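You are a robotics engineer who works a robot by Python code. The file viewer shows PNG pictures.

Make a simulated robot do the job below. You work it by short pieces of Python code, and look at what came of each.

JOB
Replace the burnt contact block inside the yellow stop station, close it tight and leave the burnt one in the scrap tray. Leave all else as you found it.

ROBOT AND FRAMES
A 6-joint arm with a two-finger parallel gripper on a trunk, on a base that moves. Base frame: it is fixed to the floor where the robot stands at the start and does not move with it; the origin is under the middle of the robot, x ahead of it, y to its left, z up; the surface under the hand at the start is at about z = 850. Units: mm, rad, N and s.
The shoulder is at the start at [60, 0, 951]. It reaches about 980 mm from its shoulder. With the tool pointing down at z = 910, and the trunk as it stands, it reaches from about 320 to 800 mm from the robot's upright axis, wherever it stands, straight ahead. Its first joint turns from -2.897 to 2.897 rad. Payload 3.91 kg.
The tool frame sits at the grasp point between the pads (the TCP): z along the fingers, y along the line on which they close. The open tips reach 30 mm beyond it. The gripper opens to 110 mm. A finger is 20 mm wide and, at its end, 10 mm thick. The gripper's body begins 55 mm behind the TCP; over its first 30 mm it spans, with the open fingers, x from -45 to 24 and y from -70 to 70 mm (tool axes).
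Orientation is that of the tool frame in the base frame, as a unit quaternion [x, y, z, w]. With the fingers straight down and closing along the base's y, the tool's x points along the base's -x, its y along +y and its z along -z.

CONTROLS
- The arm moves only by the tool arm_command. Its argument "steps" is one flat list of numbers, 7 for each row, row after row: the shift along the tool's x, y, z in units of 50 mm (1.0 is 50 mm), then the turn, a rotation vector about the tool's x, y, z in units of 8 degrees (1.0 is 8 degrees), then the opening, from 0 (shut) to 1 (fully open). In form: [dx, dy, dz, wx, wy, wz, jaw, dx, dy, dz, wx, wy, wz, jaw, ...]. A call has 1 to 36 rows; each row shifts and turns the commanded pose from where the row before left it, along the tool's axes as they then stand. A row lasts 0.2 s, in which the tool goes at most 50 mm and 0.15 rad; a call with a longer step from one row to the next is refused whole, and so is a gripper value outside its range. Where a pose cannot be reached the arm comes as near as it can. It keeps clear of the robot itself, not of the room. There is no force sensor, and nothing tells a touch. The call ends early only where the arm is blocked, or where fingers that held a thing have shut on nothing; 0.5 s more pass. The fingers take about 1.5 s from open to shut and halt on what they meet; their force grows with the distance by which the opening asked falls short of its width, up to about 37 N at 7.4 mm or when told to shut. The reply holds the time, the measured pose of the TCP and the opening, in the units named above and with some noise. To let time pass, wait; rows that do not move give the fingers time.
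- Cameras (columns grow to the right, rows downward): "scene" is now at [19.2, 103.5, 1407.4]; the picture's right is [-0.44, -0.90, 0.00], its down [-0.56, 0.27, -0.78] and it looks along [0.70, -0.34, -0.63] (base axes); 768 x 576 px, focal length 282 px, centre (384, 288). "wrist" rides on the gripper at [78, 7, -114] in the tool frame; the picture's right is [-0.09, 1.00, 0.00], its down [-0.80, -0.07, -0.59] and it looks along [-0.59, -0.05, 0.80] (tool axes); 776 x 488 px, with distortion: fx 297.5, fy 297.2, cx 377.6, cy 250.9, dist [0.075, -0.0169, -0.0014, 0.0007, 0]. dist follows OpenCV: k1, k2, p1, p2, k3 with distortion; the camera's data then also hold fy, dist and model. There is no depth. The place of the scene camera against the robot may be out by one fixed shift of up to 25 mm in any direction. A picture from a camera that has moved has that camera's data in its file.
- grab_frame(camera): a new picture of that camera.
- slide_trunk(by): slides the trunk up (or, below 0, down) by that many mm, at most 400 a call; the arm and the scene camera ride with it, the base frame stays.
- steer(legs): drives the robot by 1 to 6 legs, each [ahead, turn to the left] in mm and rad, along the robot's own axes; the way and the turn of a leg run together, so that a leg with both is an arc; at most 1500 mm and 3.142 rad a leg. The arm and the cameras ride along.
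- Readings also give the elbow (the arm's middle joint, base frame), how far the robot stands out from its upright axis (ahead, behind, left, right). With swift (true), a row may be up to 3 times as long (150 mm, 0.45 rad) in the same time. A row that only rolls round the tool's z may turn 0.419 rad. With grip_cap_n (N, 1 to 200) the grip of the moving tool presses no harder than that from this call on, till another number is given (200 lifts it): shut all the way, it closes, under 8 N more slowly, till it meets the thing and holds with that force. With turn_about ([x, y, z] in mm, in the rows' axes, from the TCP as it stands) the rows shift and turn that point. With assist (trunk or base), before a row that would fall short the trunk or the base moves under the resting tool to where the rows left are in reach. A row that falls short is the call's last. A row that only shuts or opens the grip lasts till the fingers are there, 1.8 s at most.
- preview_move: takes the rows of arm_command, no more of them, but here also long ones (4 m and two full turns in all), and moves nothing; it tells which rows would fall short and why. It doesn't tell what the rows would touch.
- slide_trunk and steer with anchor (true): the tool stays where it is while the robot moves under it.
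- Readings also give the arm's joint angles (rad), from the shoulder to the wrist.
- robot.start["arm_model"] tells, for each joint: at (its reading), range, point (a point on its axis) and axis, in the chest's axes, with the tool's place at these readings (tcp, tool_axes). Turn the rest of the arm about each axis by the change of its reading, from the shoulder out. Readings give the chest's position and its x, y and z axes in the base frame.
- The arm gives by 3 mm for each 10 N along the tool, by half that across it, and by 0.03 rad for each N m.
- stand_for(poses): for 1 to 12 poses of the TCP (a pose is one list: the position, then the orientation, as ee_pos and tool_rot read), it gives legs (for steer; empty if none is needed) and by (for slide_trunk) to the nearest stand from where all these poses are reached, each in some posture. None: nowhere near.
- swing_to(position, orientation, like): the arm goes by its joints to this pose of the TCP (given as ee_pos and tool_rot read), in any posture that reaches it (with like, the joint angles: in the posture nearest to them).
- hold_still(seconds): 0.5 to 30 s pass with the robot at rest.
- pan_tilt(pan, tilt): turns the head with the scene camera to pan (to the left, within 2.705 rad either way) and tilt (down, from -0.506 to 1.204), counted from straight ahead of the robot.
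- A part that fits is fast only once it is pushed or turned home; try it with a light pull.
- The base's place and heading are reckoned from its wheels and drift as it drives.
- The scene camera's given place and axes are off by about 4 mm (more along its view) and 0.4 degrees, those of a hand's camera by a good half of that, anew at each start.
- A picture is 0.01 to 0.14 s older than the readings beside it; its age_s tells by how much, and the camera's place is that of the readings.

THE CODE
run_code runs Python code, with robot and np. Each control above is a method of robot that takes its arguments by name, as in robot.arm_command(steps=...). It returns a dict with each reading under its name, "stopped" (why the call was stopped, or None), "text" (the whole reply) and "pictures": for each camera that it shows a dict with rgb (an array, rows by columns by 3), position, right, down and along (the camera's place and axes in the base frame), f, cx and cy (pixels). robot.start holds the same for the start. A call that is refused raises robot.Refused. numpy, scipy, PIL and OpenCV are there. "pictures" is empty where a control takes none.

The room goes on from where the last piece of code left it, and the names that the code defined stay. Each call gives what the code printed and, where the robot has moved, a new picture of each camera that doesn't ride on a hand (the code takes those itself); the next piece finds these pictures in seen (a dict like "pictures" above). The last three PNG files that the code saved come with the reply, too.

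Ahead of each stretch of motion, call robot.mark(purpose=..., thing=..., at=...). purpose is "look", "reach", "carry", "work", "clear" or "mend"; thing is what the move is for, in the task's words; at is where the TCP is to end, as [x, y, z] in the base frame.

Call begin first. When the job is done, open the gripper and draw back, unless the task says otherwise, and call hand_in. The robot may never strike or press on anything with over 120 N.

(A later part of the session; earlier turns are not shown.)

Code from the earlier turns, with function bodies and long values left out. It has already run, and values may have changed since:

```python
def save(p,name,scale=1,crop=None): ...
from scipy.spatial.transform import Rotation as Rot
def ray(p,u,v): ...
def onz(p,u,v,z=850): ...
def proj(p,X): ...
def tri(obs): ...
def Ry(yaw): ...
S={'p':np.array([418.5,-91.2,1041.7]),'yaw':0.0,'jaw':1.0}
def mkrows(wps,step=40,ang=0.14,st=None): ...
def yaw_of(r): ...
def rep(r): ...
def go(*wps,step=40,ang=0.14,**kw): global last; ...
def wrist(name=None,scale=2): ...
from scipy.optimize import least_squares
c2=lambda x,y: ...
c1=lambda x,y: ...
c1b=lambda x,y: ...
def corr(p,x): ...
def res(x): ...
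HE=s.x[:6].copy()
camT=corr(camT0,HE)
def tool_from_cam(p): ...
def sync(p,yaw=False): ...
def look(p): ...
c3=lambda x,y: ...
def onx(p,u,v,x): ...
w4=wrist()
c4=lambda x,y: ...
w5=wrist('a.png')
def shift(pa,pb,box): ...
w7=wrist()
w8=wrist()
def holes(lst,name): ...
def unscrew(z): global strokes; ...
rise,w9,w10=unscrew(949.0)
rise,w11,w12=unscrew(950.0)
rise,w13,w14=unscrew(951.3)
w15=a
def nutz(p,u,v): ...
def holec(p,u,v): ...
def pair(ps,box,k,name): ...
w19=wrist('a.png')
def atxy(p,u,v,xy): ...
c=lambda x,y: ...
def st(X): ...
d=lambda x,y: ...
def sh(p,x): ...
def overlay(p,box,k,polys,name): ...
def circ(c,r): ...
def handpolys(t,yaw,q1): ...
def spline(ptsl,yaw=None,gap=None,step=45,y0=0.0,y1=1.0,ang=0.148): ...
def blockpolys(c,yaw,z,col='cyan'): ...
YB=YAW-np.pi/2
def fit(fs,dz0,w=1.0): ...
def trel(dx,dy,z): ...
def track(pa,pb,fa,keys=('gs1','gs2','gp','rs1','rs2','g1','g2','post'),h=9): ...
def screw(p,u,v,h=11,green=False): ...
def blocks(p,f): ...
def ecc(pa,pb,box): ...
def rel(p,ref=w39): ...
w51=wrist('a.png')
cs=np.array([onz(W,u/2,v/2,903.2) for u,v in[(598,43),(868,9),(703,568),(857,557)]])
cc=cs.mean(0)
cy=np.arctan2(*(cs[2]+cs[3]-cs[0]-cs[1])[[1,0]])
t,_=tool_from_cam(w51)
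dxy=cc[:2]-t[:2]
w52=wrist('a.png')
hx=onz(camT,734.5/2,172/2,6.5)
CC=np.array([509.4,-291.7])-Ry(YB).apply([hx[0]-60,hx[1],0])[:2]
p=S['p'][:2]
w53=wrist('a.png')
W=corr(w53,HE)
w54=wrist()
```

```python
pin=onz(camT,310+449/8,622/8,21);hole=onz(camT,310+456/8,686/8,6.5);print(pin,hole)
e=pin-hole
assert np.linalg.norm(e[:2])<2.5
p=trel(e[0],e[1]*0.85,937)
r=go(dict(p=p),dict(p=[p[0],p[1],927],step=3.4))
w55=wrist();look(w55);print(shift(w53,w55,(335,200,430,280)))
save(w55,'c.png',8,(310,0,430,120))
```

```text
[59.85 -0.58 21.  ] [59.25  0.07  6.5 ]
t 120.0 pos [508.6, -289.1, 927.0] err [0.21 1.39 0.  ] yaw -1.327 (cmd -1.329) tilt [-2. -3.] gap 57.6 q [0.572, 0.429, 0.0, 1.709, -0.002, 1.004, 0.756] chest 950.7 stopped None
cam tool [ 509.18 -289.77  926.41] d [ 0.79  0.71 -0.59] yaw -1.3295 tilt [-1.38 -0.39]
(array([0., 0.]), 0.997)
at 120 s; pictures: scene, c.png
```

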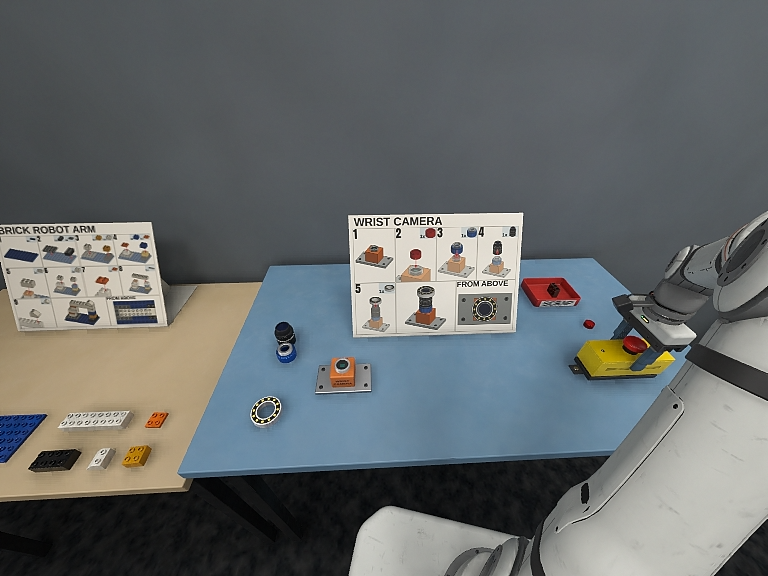

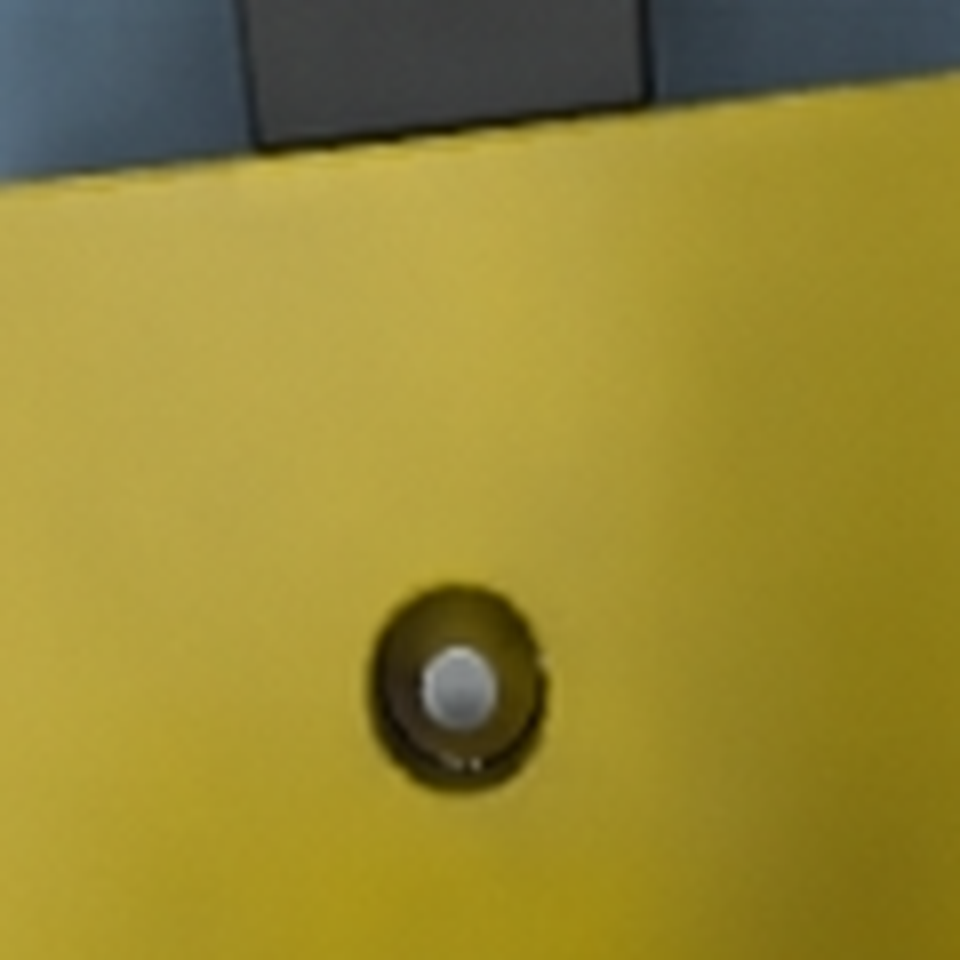

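```python
robot.mark(purpose='work',thing='yellow cover of the stop station',at=[*CC,919.5])
r=go(dict(p=trel(0,0,915.5),step=2.4))
w56=wrist();look(w56);print(shift(w53,w56,(335,200,430,280)),shift(w53,w56,(255,14,290,45)))
save(w56,'c.png',8,(310,0,430,120))
```

```text
t 121.2 pos [508.2, -289.1, 921.9] err [-0.19  1.39  6.4 ] yaw -1.325 (cmd -1.329) tilt [ 0. -3.] gap 57.6 q [0.572, 0.436, 0.0, 1.716, -0.002, 0.99, 0.754] chest 950.9 stopped None
cam tool [ 508.99 -289.84  920.59] d [0.6  0.65 5.09] yaw -1.3286 tilt [ 0.78 -1.04]
(array([0., 0.]), 0.996) (array([0., 0.]), 0.991)
at 121 s; pictures: scene, c.png
```

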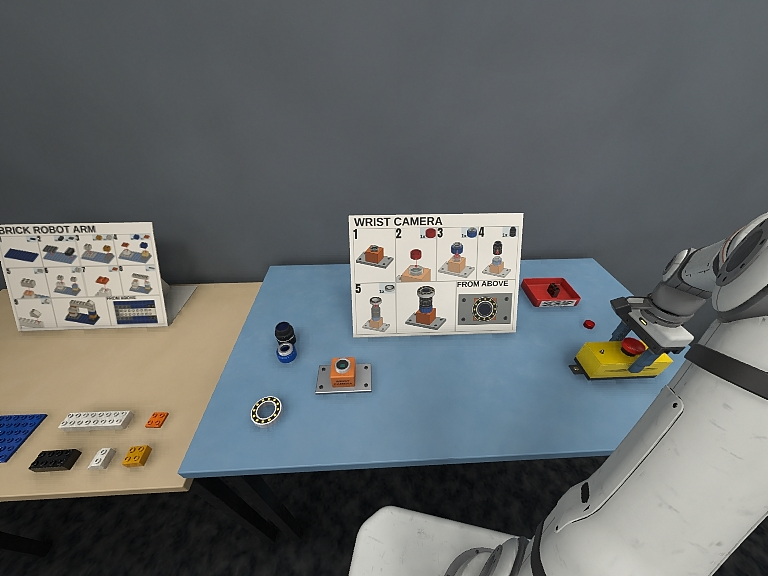

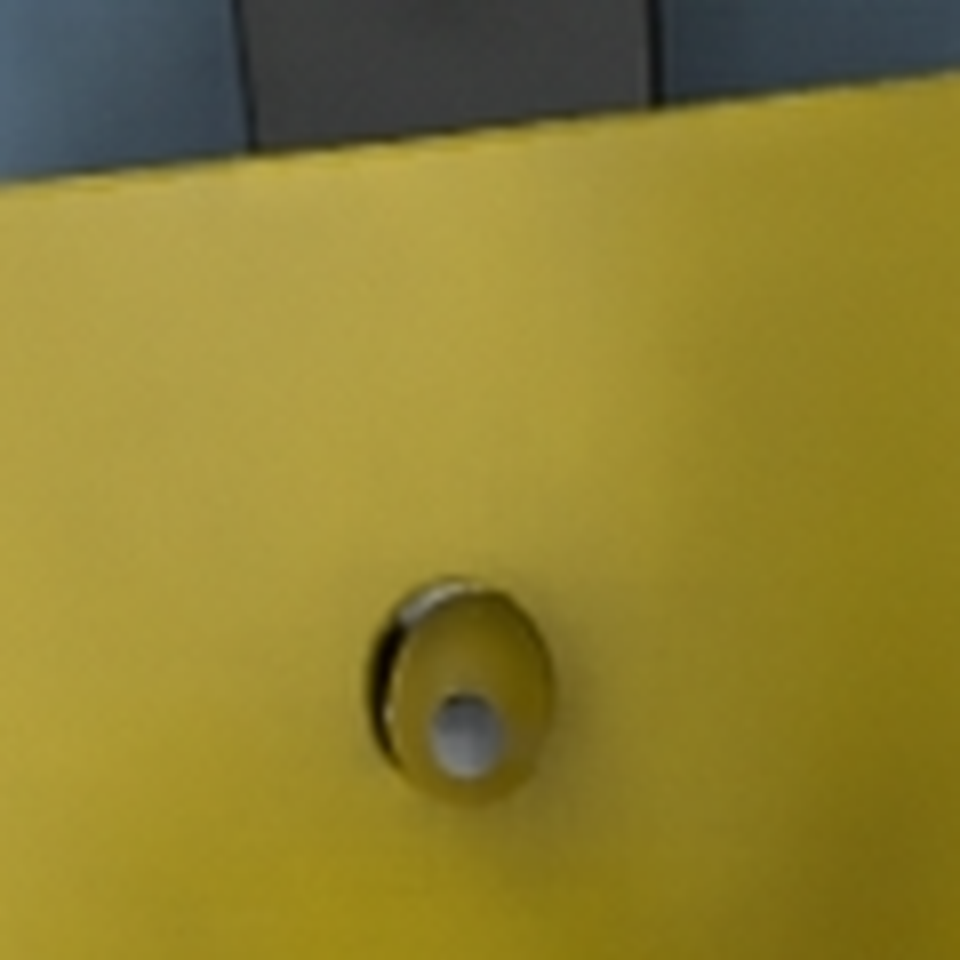

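```python
robot.mark(purpose='clear',thing='yellow cover of the stop station',at=[*CC,980])
r=go(dict(p=trel(0,0.5,920.8)),dict(gap=76,now=True))
w57=wrist();look(w57)
NT=np.array([438.2,-395.3])
robot.mark(purpose='reach',thing='thumb nut of the stop station',at=[*NT,883])
p=S['p'][:2]
r=go(dict(p=[*p,984],step=32),dict(p=[470,-350,988],yaw=0.4,gap=58,ang=0.148),dict(p=[445,-386,975],yaw=1.25,gap=46,ang=0.148),dict(p=[*NT,945],yaw=1.67,ang=0.148),dict(p=[*NT,908],yaw=1.814,gap=44,ang=0.148))
w58=wrist('a.png');look(w58)
```

```text
t 122.1 pos [507.6, -288.4, 919.5] err [-1.28  1.97 -1.3 ] yaw -1.325 (cmd -1.329) tilt [-2. -3.] gap 75.5 q [0.572, 0.435, 0.0, 1.717, -0.002, 0.988, 0.756] chest 950.6 stopped None
cam tool [ 508.73 -290.05  920.28] d [-0.15  0.32 -0.52] yaw -1.3274 tilt [-1.52 -1.27]
t 127.5 pos [437.0, -394.0, 909.0] err [-1.2  1.3  1. ] yaw 1.822 (cmd 1.814) tilt [-0.  3.] gap 43.7 q [0.808, 0.48, 0.0, 1.684, 0.002, 0.981, -2.628] chest 950.7 stopped None
cam tool [ 436.84 -396.04  908.19] d [-1.36 -0.74  0.19] yaw 1.8184 tilt [-1.28  1.  ]
at 128 s; pictures: scene, a.png
```

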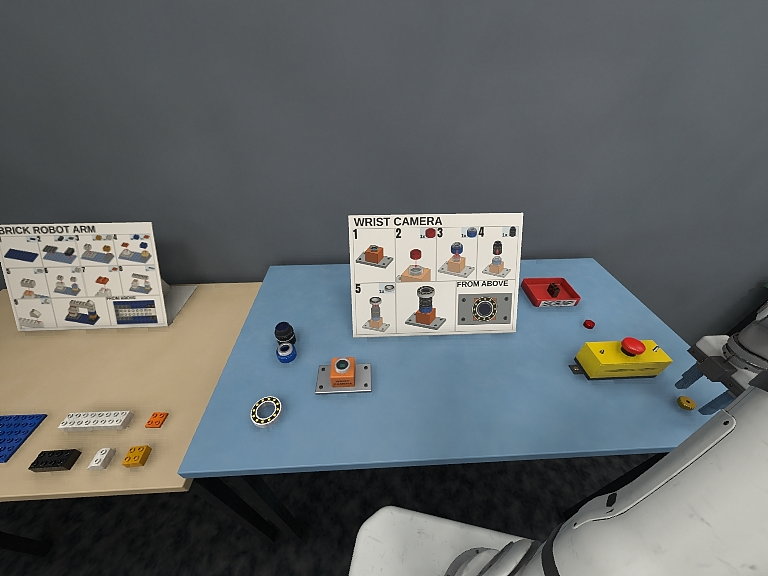

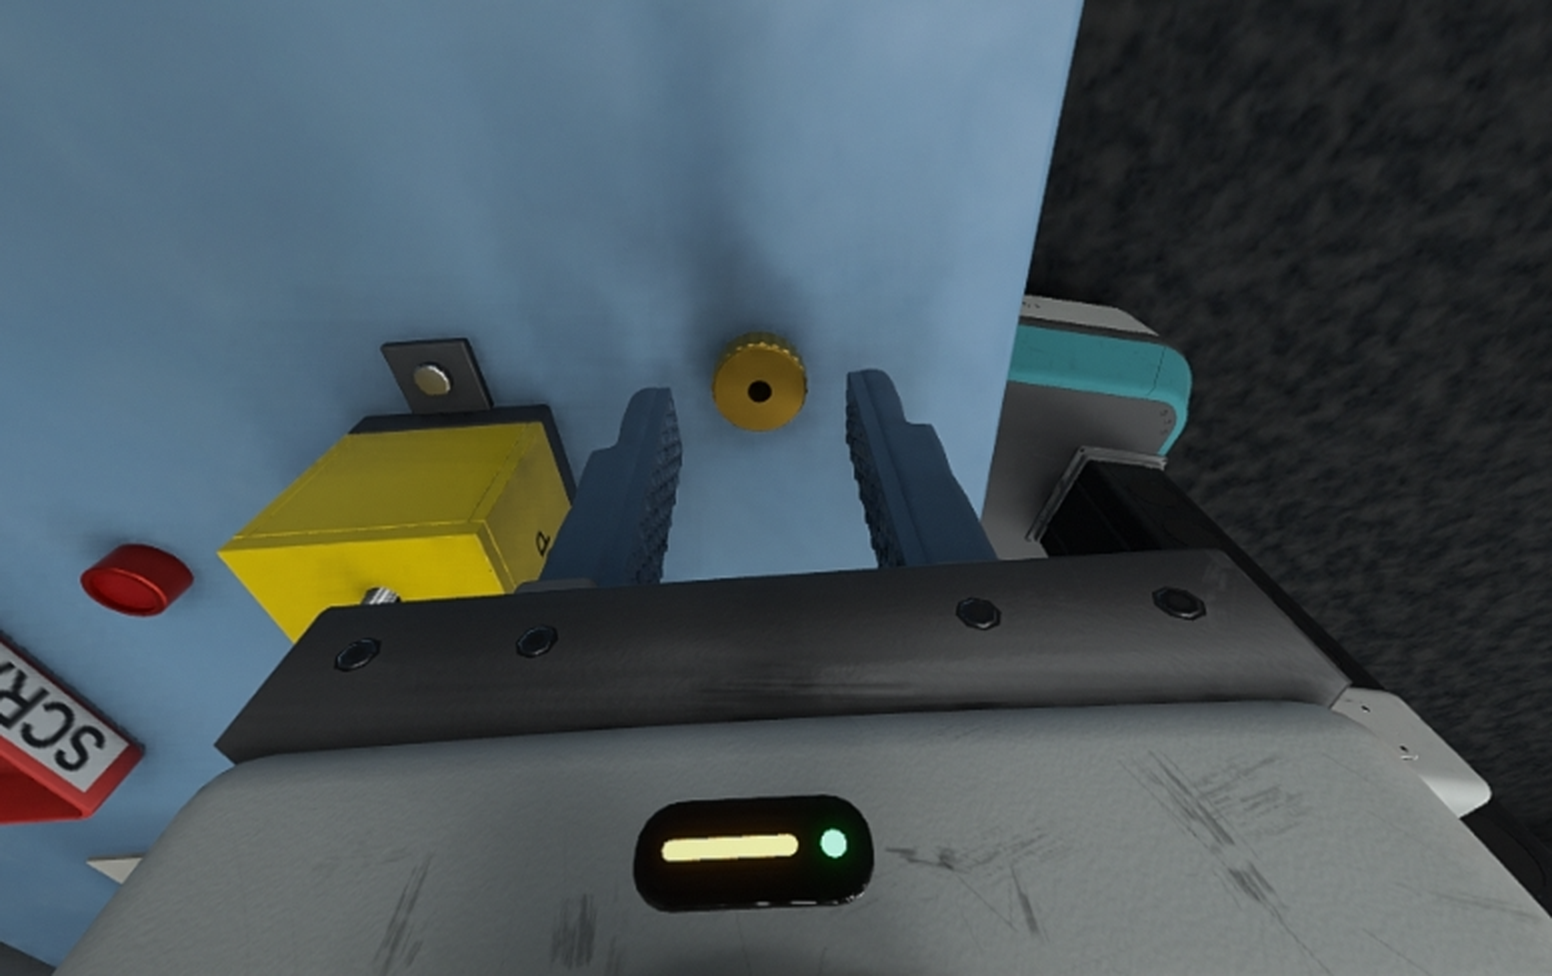

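```python
uv=holec(w58,380,195);e=onz(camT,*uv,908.4-866.5);print(uv,e)
assert np.linalg.norm(e[:2])<4
r=go(dict(p=trel(e[0],e[1],883),gap=40,step=13))
r=go(dict(gap=0,now=True),grip_cap_n=18)
w59=wrist();look(w59);uv=holec(w59,381,220);print(uv,onz(camT,*uv,16.6))
pair([w19,w59],(50,170,450,380),2,'a.png')
save(w59,'b.png',6,(280,160,480,300))
```

```text
(np.float64(379.88939372426523), np.float64(195.68372852477637)) [ 0.65 -0.23 41.9 ]
t 128.5 pos [437.8, -395.2, 882.3] err [-0.78  0.68 -0.7 ] yaw 1.820 (cmd 1.814) tilt [1. 2.] gap 39.7 q [0.808, 0.511, 0.0, 1.705, 0.0, 0.927, -2.628] chest 950.7 stopped None
t 129.8 pos [438.2, -395.3, 882.0] err [-0.38  0.58 -1.  ] yaw 1.820 (cmd 1.814) tilt [-0.  3.] gap 23.5 q [0.808, 0.513, 0.0, 1.703, 0.0, 0.927, -2.627] chest 950.7 stopped None
cam tool [ 438.83 -396.41  882.41] d [ 0.25 -0.53 -0.59] yaw 1.8185 tilt [-1.27  1.26]
(np.float64(381.09750372984973), np.float64(220.83768785706488)) [-0.64  0.06 16.6 ]
at 130 s; pictures: scene, a.png, b.png
```

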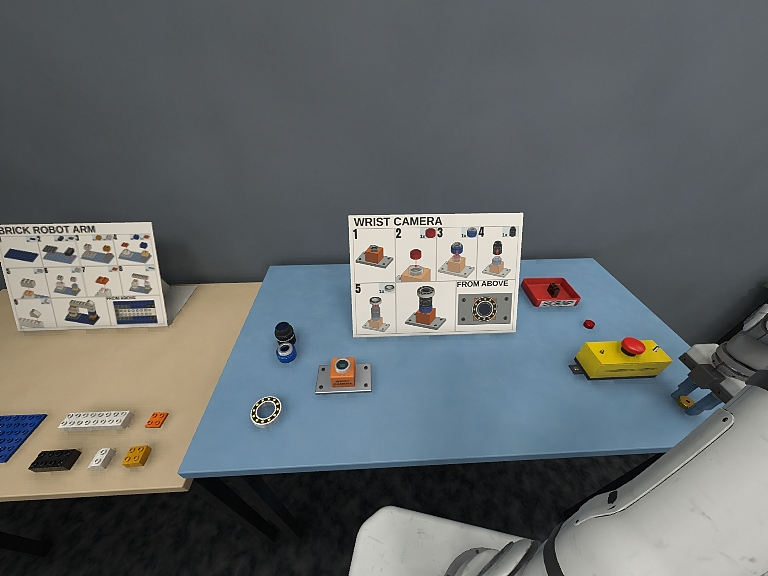

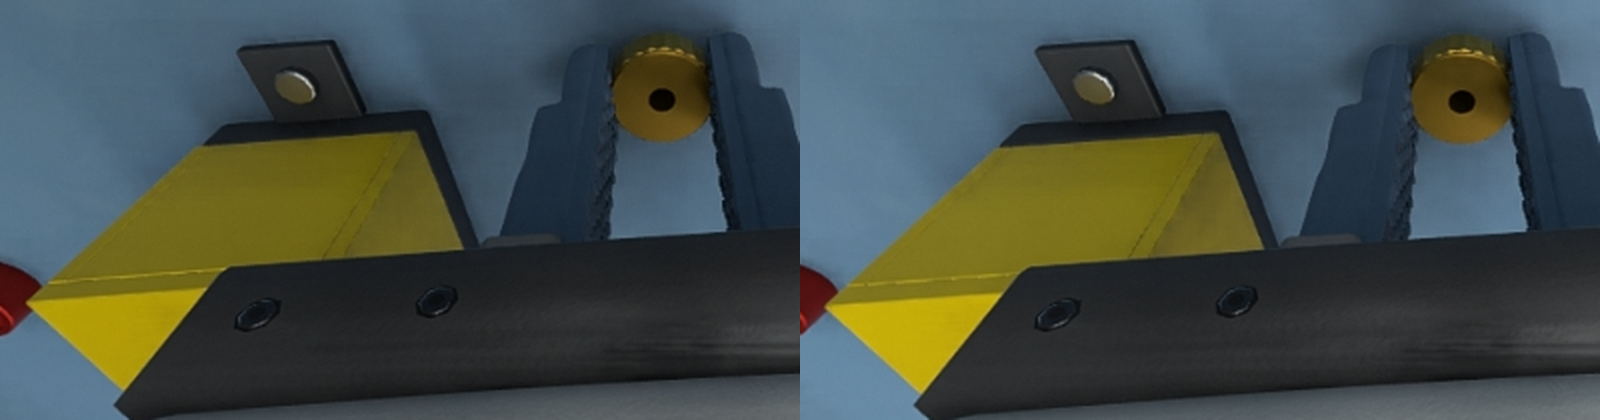

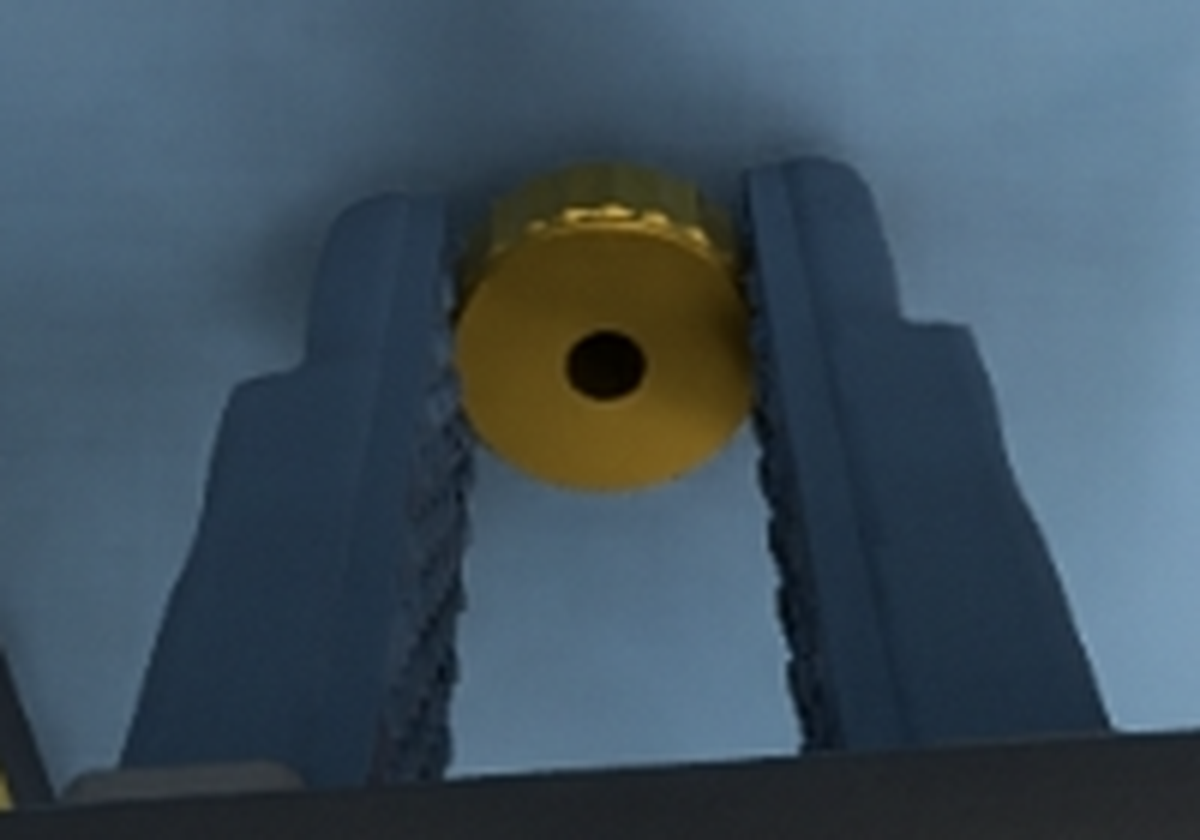

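```python
robot.mark(purpose='carry',thing='thumb nut of the stop station',at=[523.8,-350.4,952])
p=S['p'][:2];N=np.array([524.0,-350.4])
r=go(*spline([[*p,910],[450,-390,955],[485,-371,978],[515,-355,978],[*N,970]],yaw=2.25,step=35,y0=0.25,y1=0.95),dict(p=[*N,962.5],step=8))
w60=wrist();look(w60)
pair([w5,w60],(320,80,460,260),5.5,'a.png')
```

```text
t 131.5 pos [523.6, -348.5, 960.4] err [-0.4  1.9 -2.1] yaw 2.253 (cmd 2.250) tilt [ 2. -1.] gap 23.5 q [0.646, 0.503, 0.0, 1.492, 0.002, 1.143, -2.899] chest 950.7 stopped None
cam tool [ 524.53 -348.1   958.82] d [ 0.53  2.3  -3.68] yaw 2.2510 tilt [ 2.74 -2.47]
at 131 s; pictures: scene, a.png
```

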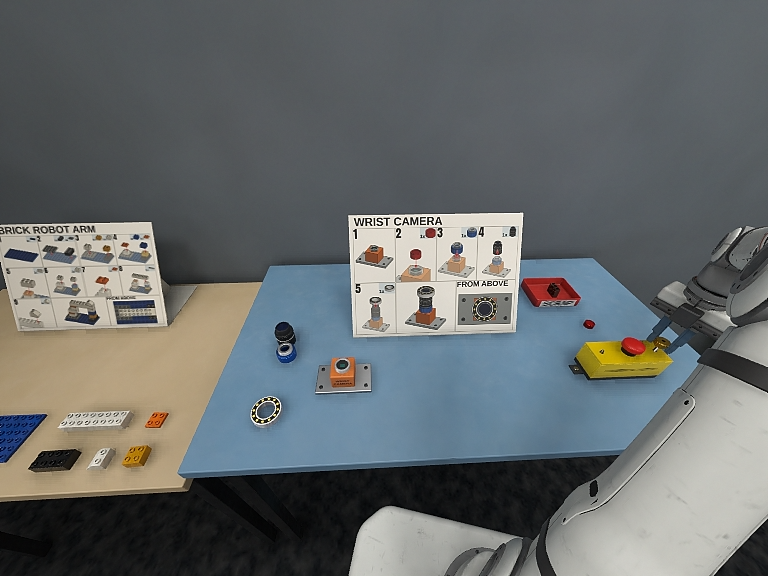

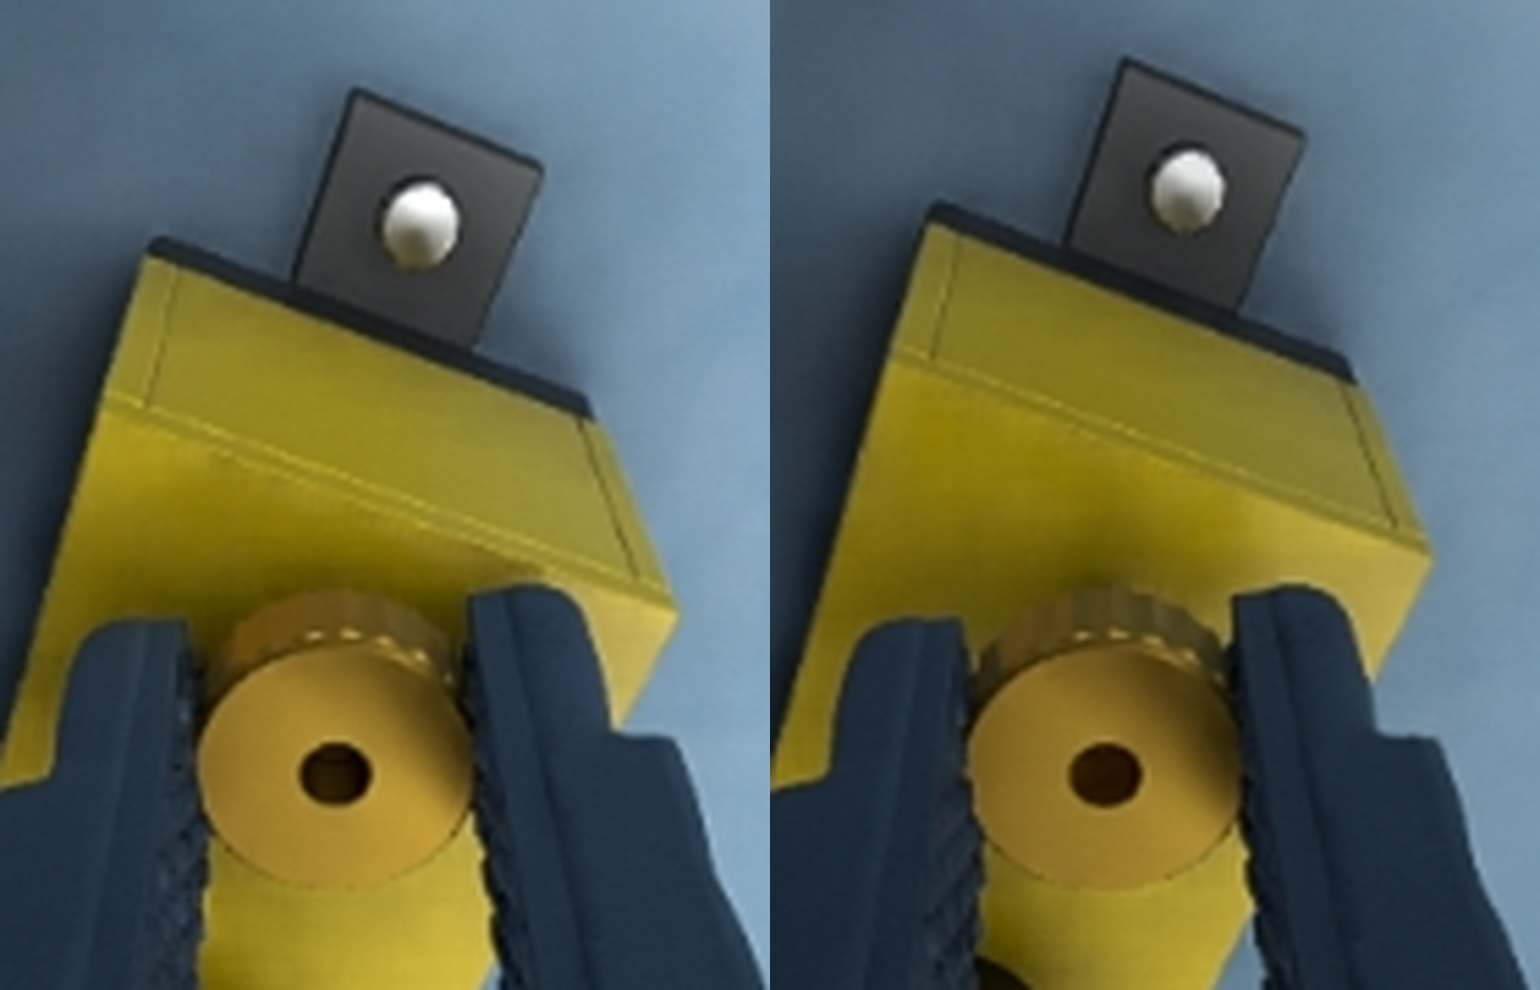

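```python
g=lambda x,y:(320+x/5.5,80+y/5.5)
f5={'bolt':(g(421,226),856),'e1':(g(354,87),850.5),'e2':(g(545,165),850.5),'bL':(g(156,236),850.5),'bR':(g(587,395),850.5),'tR':(g(679,617),913.2),'tL':(g(148,406),910)}
M5={k:onz(camT,*uv,947.8-z) for k,(uv,z) in f5.items()}
ST5=onz(camT,*holec(w5,381,220),16.6)
def studfit(p,dz0):
    fs={}
    for k,(uv,z) in f5.items():
        u,v=np.round(uv).astype(int);s_,q=shift(w5,p,(u-9,v-9,u+9,v+9))
        if q>0.85 and abs(s_).max()<11.9: fs[k]=np.array(uv)+s_
    piv=np.array([0,0,28.])
    T_=lambda x,X:Rot.from_rotvec(x[3:]).apply(X-piv)+piv+x[:3]
    s=least_squares(lambda x:np.concatenate([(proj(camT,T_(x,M5[k]))[0]-uv)*(0.3 if k[0]=='t' else 1) for k,uv in fs.items()]+[[(x[2]-dz0)*0.3],x[3:]/0.004*0.3]),np.zeros(6))
    out=T_(s.x,np.array([ST5[0],ST5[1],28.]));print(len(fs),'stud in tool',out[:2],'dz',s.x[2],'rot',s.x[3:]*1000);return out
for p_,dz in((w8,1),(w12,3),(w15,13)): studfit(p_,dz)
print('chk',onz(camT,*holec(w8,381,216),16.5),onz(camT,*holec(w12,381,220),16.4),onz(camT,*holec(w15,381,211),25.8))
sd=studfit(w60,12);nt=onz(camT,*holec(w60,381,220),16.2);print(nt)
```

```text
7 stud in tool [1.9  0.09] dz 1.0058077629717463 rot [ 0.17  1.93 -0.67]
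7 stud in tool [ 0.7  -0.06] dz 2.5797965173032797 rot [ 0.72  3.48 -0.66]
7 stud in tool [ 0.03 -0.45] dz 13.084028210139312 rot [ 1.35  2.95 -1.53]
chk [ 2.02  0.38 16.5 ] [-0.05  0.14 16.4 ] [ 0.   -0.24 25.8 ]
7 stud in tool [0.19 0.63] dz 12.049614617881279 rot [ 0.44  2.09 -1.17]
[-0.21  0.3  16.2 ]
at 131 s; pictures: none, as the robot has not moved
```

```python
p=trel(0.45,0.55,960.5)
r=go(dict(p=p),dict(p=[p[0],p[1],951],step=2.4))
w61=wrist();look(w61);studfit(w61,r['ee_pos'][2]-948.6);print(shift(w60,w61,(362,196,402,240)))
pair([w12,w61],(320,80,460,260),5.5,'a.png')
```

```text
t 132.7 pos [523.3, -348.8, 950.6] err [-0.55  2.3  -0.4 ] yaw 2.250 (cmd 2.250) tilt [3. 1.] gap 23.5 q [0.648, 0.513, 0.0, 1.503, 0.003, 1.124, -2.902] chest 950.7 stopped None
cam tool [ 525.01 -349.84  950.66] d [ 1.15  1.25 -0.34] yaw 2.2494 tilt [ 4.24 -0.81]
7 stud in tool [0.01 0.41] dz 1.6502657472291697 rot [-0.1   1.47 -2.4 ]
(array([0., 0.]), 0.992)
at 133 s; pictures: scene, a.png
```

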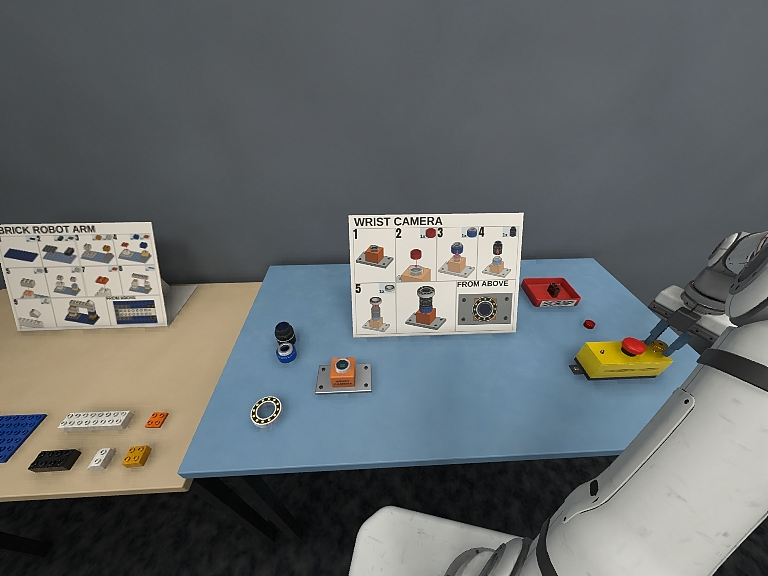

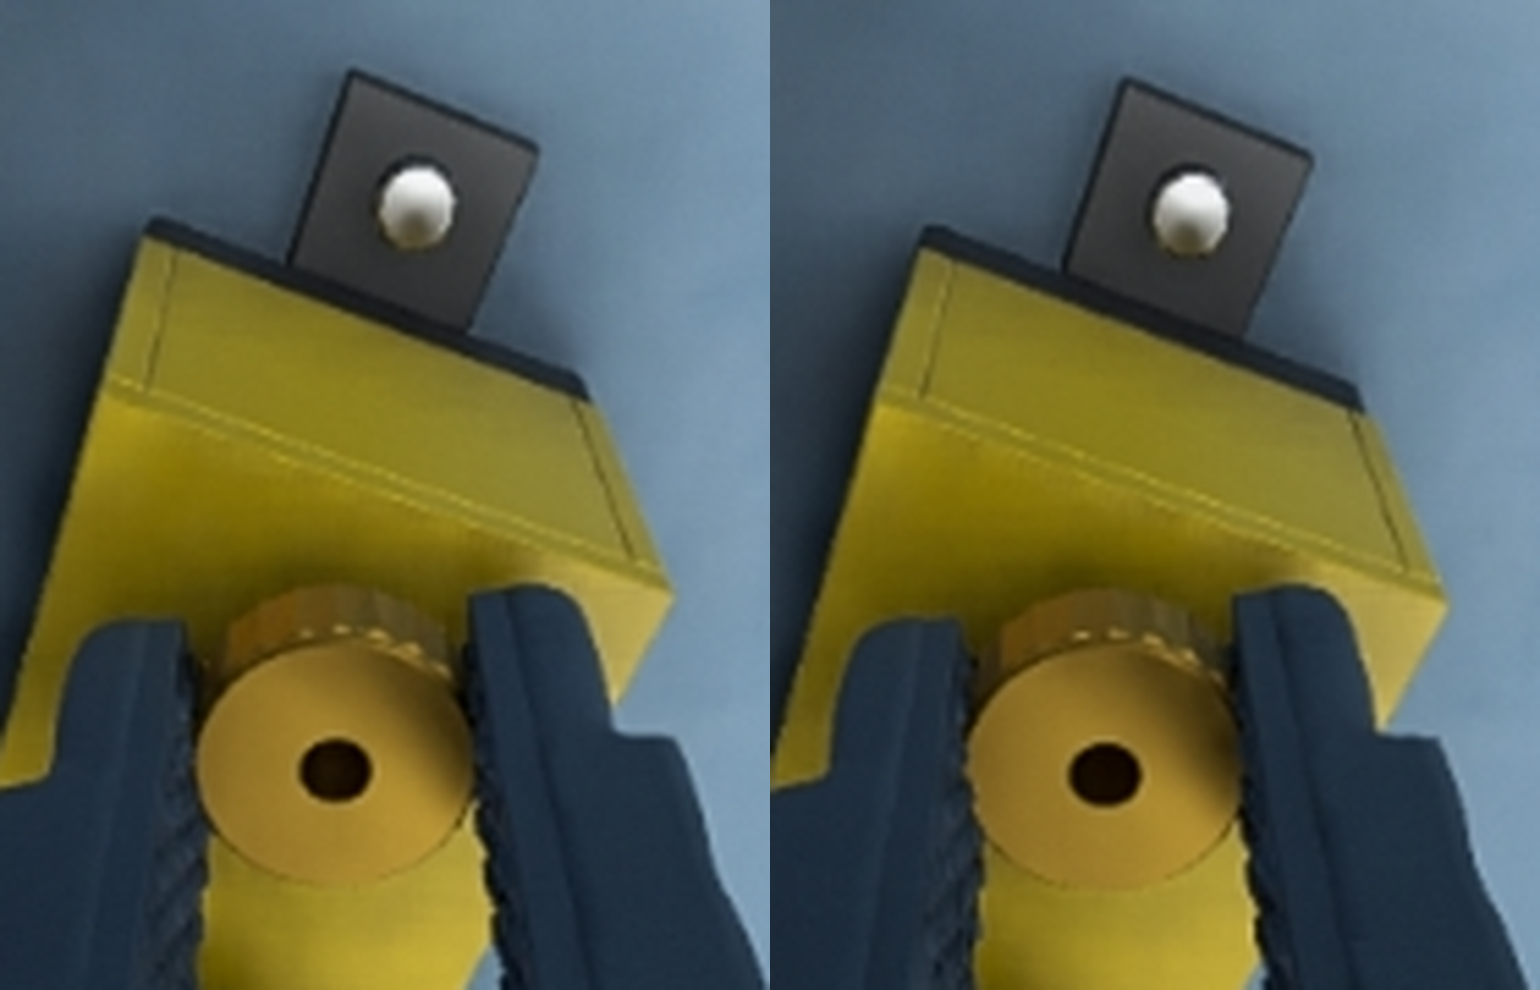

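```python
robot.mark(purpose='work',thing='thumb nut of the stop station',at=[523.8,-350.4,948])
N=S['p'][:2]+[-0.4,0.0]
r=go(dict(p=[*N,948.3],yaw=1.85,ang=0.135),dict(yaw=-3.55,ang=0.3),grip_cap_n=25)
w62=wrist();look(w62);print(shift(w61,w62,(372,212,390,229)))
r=go(dict(p=[*N,952.5]),dict(n=1))
w63=wrist();look(w63)
print('nut',ecc(w62,w63,(372,212,390,229)),'cover',ecc(w62,w63,(345,100,440,180)))
pair([w4,w62,w63],(320,90,450,260),4,'a.png')
```

```text
t 137.3 pos [524.2, -349.3, 949.0] err [0.75 1.8  0.7 ] yaw -3.544 (cmd -3.550) tilt [3. 4.] gap 23.5 q [0.648, 0.515, 0.0, 1.501, 0.005, 1.124, 2.894] chest 950.7 stopped None
cam tool [ 524.7  -351.49  950.51] d [ 1.24 -0.4   2.21] yaw -3.5445 tilt [5.24 1.81]
(array([0., 0.]), 0.988)
t 137.8 pos [524.2, -349.3, 949.0] err [ 0.75  1.8  -3.5 ] yaw -3.544 (cmd -3.550) tilt [3. 4.] gap 23.5 q [0.648, 0.513, 0.0, 1.503, 0.005, 1.124, 2.894] chest 950.4 stopped None
cam tool [ 524.74 -351.53  950.57] d [ 1.28 -0.44 -1.93] yaw -3.5447 tilt [4.63 2.25]
nut [-0.01 -0.01] cover [-0.02 -0.12]
at 138 s; pictures: scene, a.png
```

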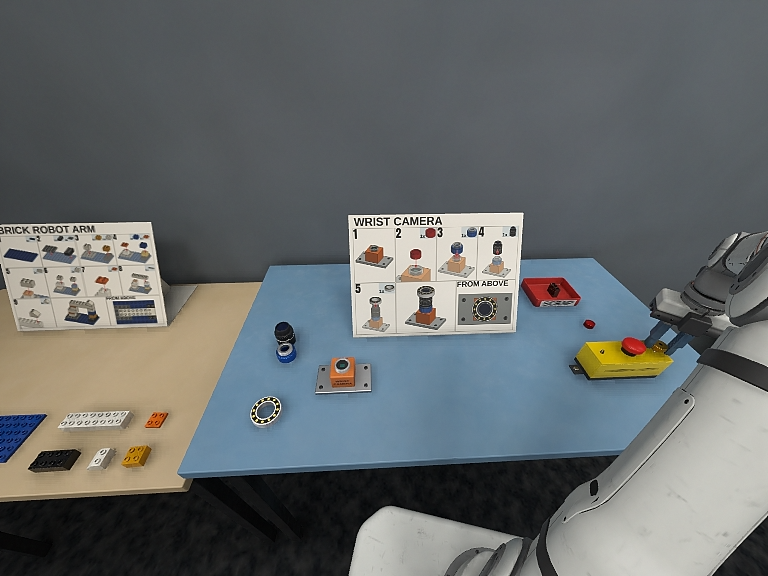

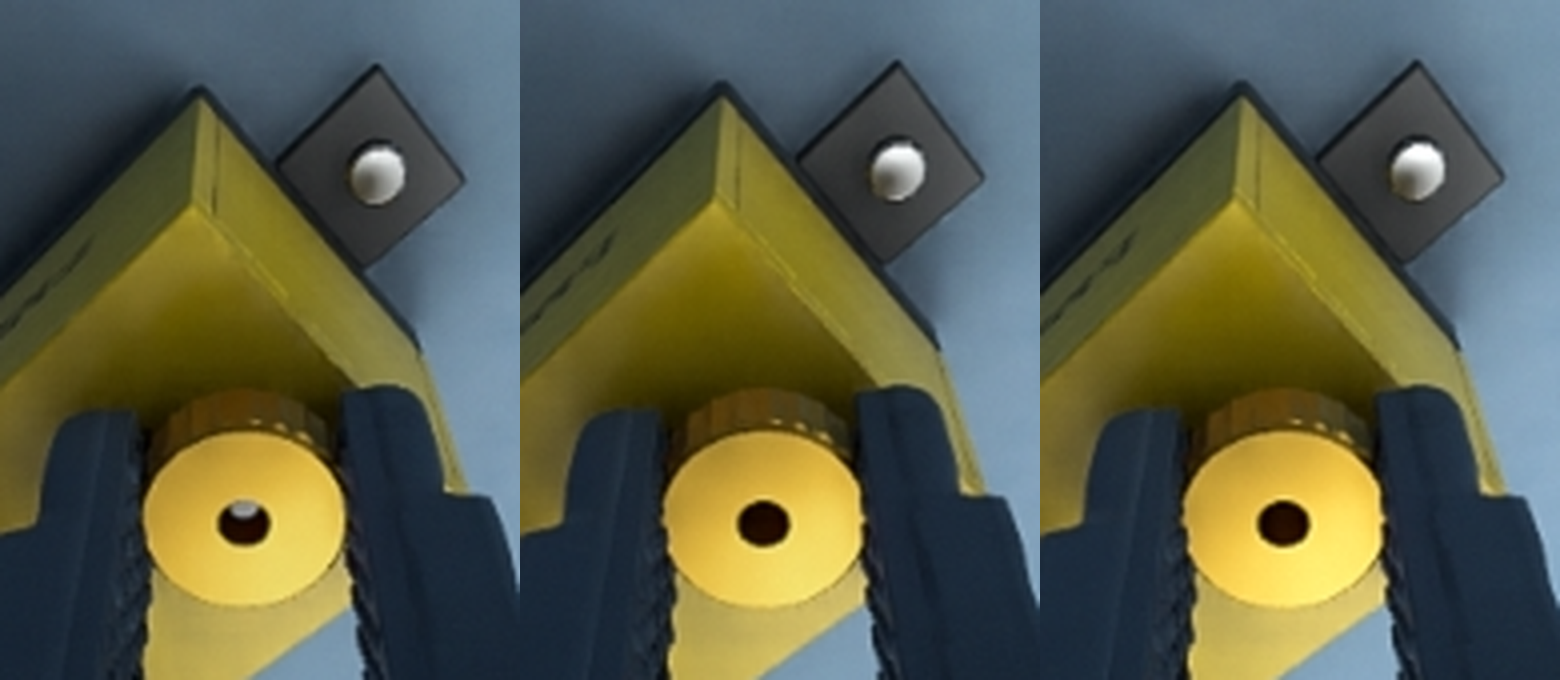

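```python
def rewind(z,yaw=2.25):
    r=go(dict(p=[*N,z]),dict(gap=37,now=True),dict(yaw=yaw,ang=0.415),dict(gap=0,now=True),grip_cap_n=200)
    a=wrist();uv=holec(a,381,220);print('nut in tool',onz(camT,*uv,16.4),nutz(a,*uv));return a
N=np.array([523.6,-350.9])
w64=rewind(949.8)
r=go(dict(p=[*N,948.8],yaw=2.12),dict(yaw=-3.55,ang=0.32))
w65=wrist();look(w65);print(shift(w64,w65,(372,212,390,229)),nutz(w65,*holec(w65,381,220)))
pair([w4,w62,w65],(320,90,450,260),4,'a.png')
holes([(w4,381,220),(w7,381,216),(w9,381,220),(w65,381,220)],'b.png')
def level(p): 
    a=ecc(w4,p,(358,130,385,155));b=ecc(w4,p,(360,226,402,246));c_=ecc(w4,p,(395,102,440,150));print('cover',a,'nut',b,'ear',c_,'above tight ~',b[1]-a[1])
for p_ in (w7,w9,w11,w13,w62,w65): level(p_)
```

```text
t 142.1 pos [524.7, -348.3, 948.9] err [ 1.1  2.6 -0.9] yaw 2.255 (cmd 2.250) tilt [3. 5.] gap 24.7 q [0.648, 0.518, 0.0, 1.499, 0.005, 1.126, -2.906] chest 950.7 stopped None
nut in tool [-1.69  0.07 16.4 ] [ 523.54 -350.35  934.9 ]
t 146.4 pos [523.9, -348.5, 947.7] err [ 0.3  2.4 -1.1] yaw -3.540 (cmd -3.550) tilt [5. 3.] gap 24.7 q [0.648, 0.517, 0.0, 1.504, 0.007, 1.119, 2.89] chest 950.7 stopped None
cam tool [ 524.7  -350.24  946.68] d [ 1.1   0.66 -2.12] yaw -3.5414 tilt [4.53 2.41]
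(array([ 0. , -0.2]), 0.988) [ 523.86 -349.8   931.49]
cover [-0.86 -4.6 ] nut [-0.3  -3.41] ear [-0.53 -3.6 ] above tight ~ 1.190826416015625
cover [-0.63 -1.63] nut [-0.23 -0.48] ear [-0.88 -1.24] above tight ~ 1.1510162353515625
cover [-0.43 -2.03] nut [-0.18  0.3 ] ear [-0.27 -1.46] above tight ~ 2.3379287719726562
cover [-0.47 -3.05] nut [-0.29 -0.5 ] ear [-0.88 -2.31] above tight ~ 2.5486373901367188
cover [ 0.44 -1.28] nut [-0.23  0.64] ear [-0.12 -0.82] above tight ~ 1.9166717529296875
cover [0.75 1.15] nut [-0.17  2.61] ear [0.28 1.12] above tight ~ 1.46002197265625
at 146 s; pictures: scene, a.png, b.png
```

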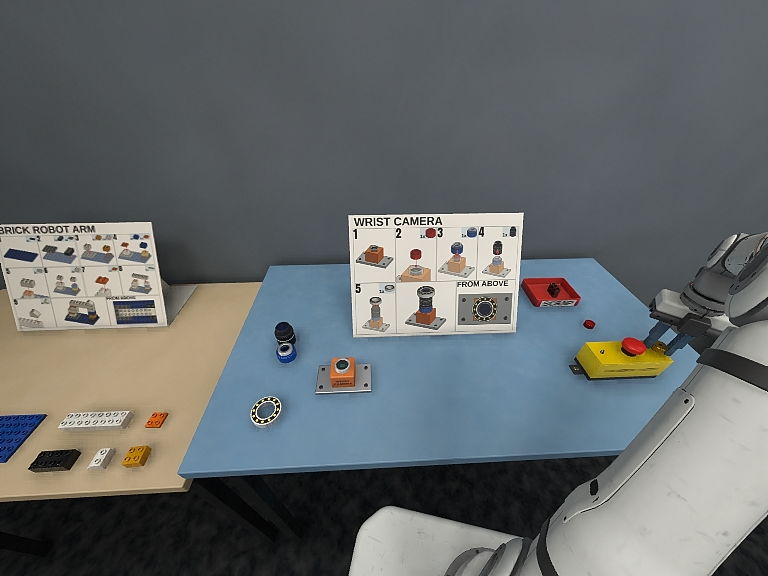

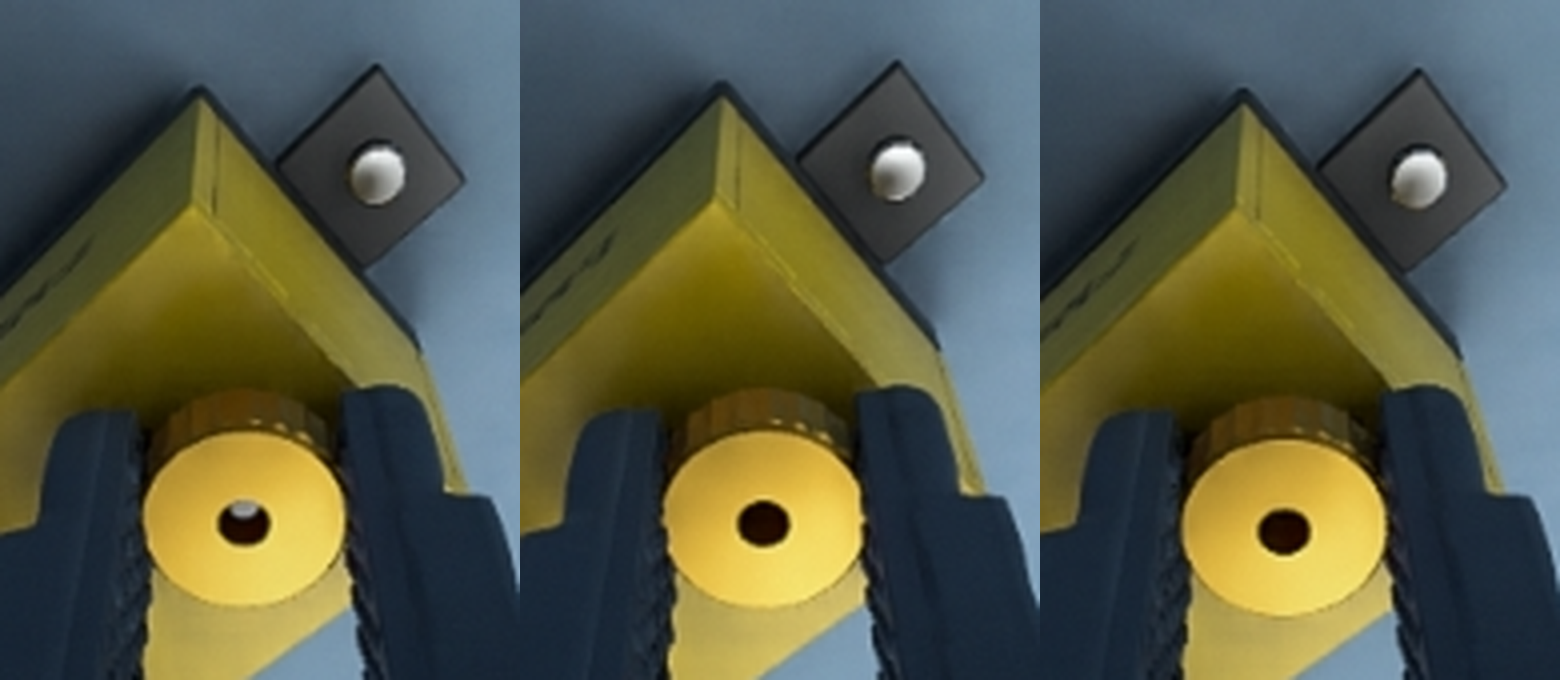

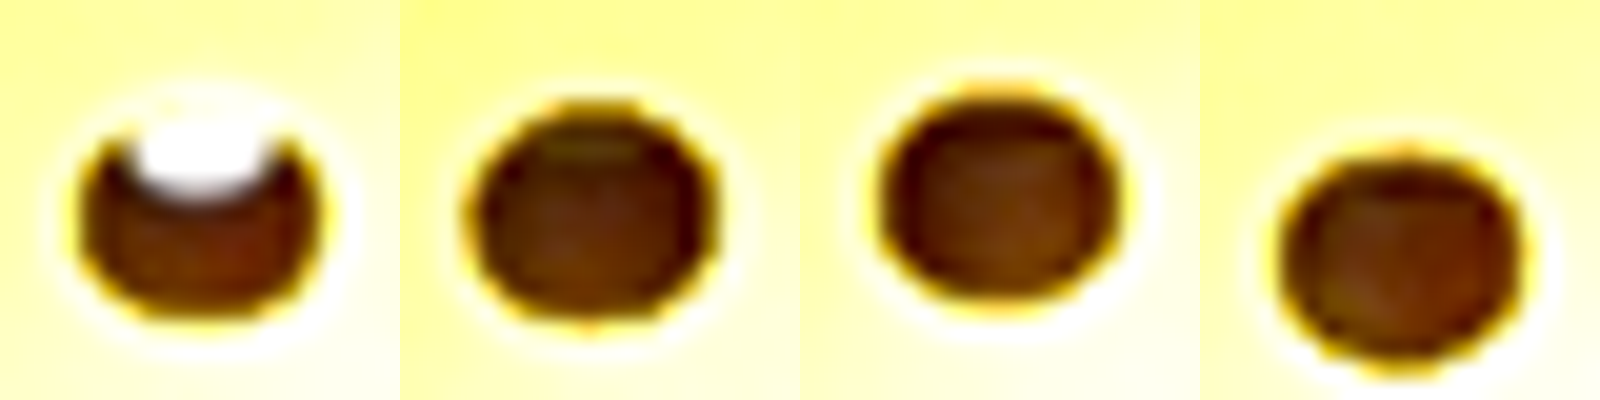

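```python
N=np.array([523.2,-350.7])
w66=rewind(949.3)
r=go(dict(p=[*N,948.3],yaw=2.12),dict(yaw=-3.55,ang=0.32))
w67=wrist();look(w67);print(shift(w66,w67,(372,212,390,229)),nutz(w67,*holec(w67,381,220)));level(w67)
holes([(w4,381,220),(w7,381,216),(w65,381,222),(w67,381,int(holec(w67,381,220)[1]))],'b.png')
```

```text
t 150.8 pos [524.2, -349.9, 949.1] err [ 1.   0.8 -0.2] yaw 2.257 (cmd 2.250) tilt [-3.  4.] gap 24.4 q [0.648, 0.518, 0.0, 1.497, 0.003, 1.127, -2.908] chest 950.7 stopped None
nut in tool [-1.65  0.11 16.4 ] [ 524.32 -349.79  932.25]
t 155.3 pos [523.1, -349.4, 948.0] err [-0.1  1.3 -0.3] yaw -3.552 (cmd -3.550) tilt [2. 2.] gap 22.9 q [0.648, 0.517, 0.0, 1.504, 0.003, 1.121, 2.902] chest 950.7 stopped None
cam tool [ 523.7  -348.99  946.92] d [ 0.5   1.71 -1.38] yaw -3.5529 tilt [0.79 2.09]
(array([-0.2, -2.6]), 0.986) [ 524.19 -349.18  931.86]
cover [-0.14 -0.67] nut [-0.16  0.01] ear [-0.05 -1.32] above tight ~ 0.676239013671875
at 155 s; pictures: scene, b.png
```

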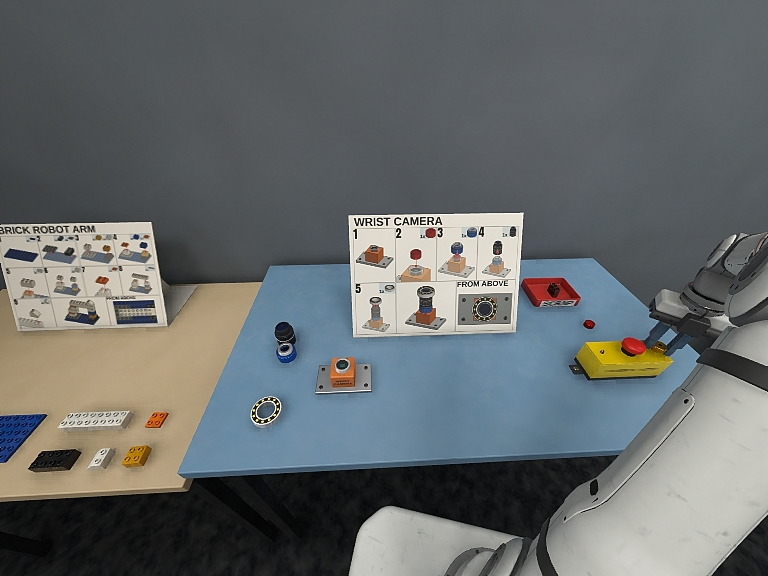

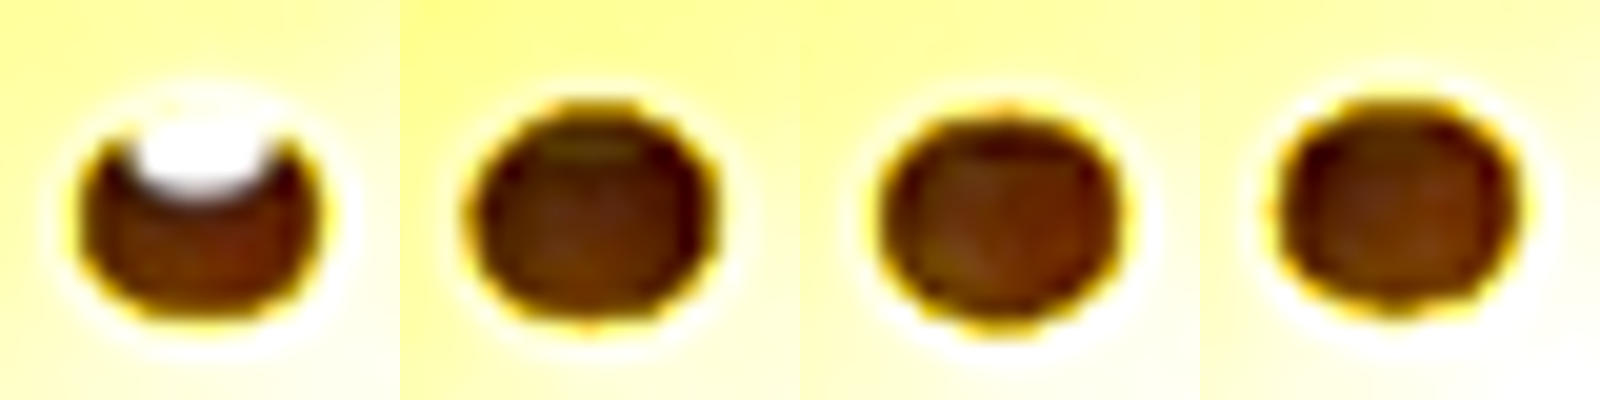

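```python
w68=rewind(948.3)
r=go(dict(p=[*N,947.3],yaw=2.12),dict(yaw=-1.55,ang=0.32))
pics=[wrist()]
for y in(-2.55,-3.55):
    if yaw_of(r)-S['yaw']>0.018 or r['stopped']: break
    r=go(dict(yaw=y,ang=0.25));pics.append(wrist())
w69=pics[-1];look(w69);print(shift(w68,w69,(372,212,390,229)))
if S['yaw']<-3.5: level(w69)
pair([w4,w69],(320,130,450,260),6,'a.png')
```

```text
t 159.7 pos [523.3, -349.6, 947.8] err [ 0.1  1.1 -0.5] yaw 2.259 (cmd 2.250) tilt [-0.  4.] gap 24.7 q [0.648, 0.517, 0.0, 1.504, 0.002, 1.121, -2.906] chest 950.7 stopped None
nut in tool [-0.7   0.04 16.4 ] [ 523.75 -350.19  932.67]
t 162.7 pos [523.7, -347.6, 946.5] err [ 0.5  3.1 -0.8] yaw -1.540 (cmd -1.550) tilt [-1. -1.] gap 24.7 q [0.646, 0.517, 0.0, 1.508, -0.002, 1.119, 0.895] chest 950.7 stopped None
t 163.9 pos [523.9, -347.9, 946.3] err [ 0.7  2.8 -1. ] yaw -2.540 (cmd -2.550) tilt [1. 4.] gap 24.7 q [0.648, 0.517, 0.0, 1.506, 0.007, 1.121, 1.89] chest 950.6 stopped None
t 165.2 pos [523.8, -348.0, 946.2] err [ 0.6  2.7 -1.1] yaw -3.538 (cmd -3.550) tilt [0. 2.] gap 24.7 q [0.648, 0.517, 0.0, 1.506, 0.003, 1.117, 2.889] chest 950.6 stopped None
cam tool [ 524.37 -349.06  946.37] d [ 1.17  1.64 -0.93] yaw -3.5388 tilt [1.59 2.1 ]
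(array([ 0. , -0.2]), 0.961)
cover [0.68 0.76] nut [-0.29  0.71] ear [0.49 0.29] above tight ~ -0.0515899658203125
at 165 s; pictures: scene, a.png
```

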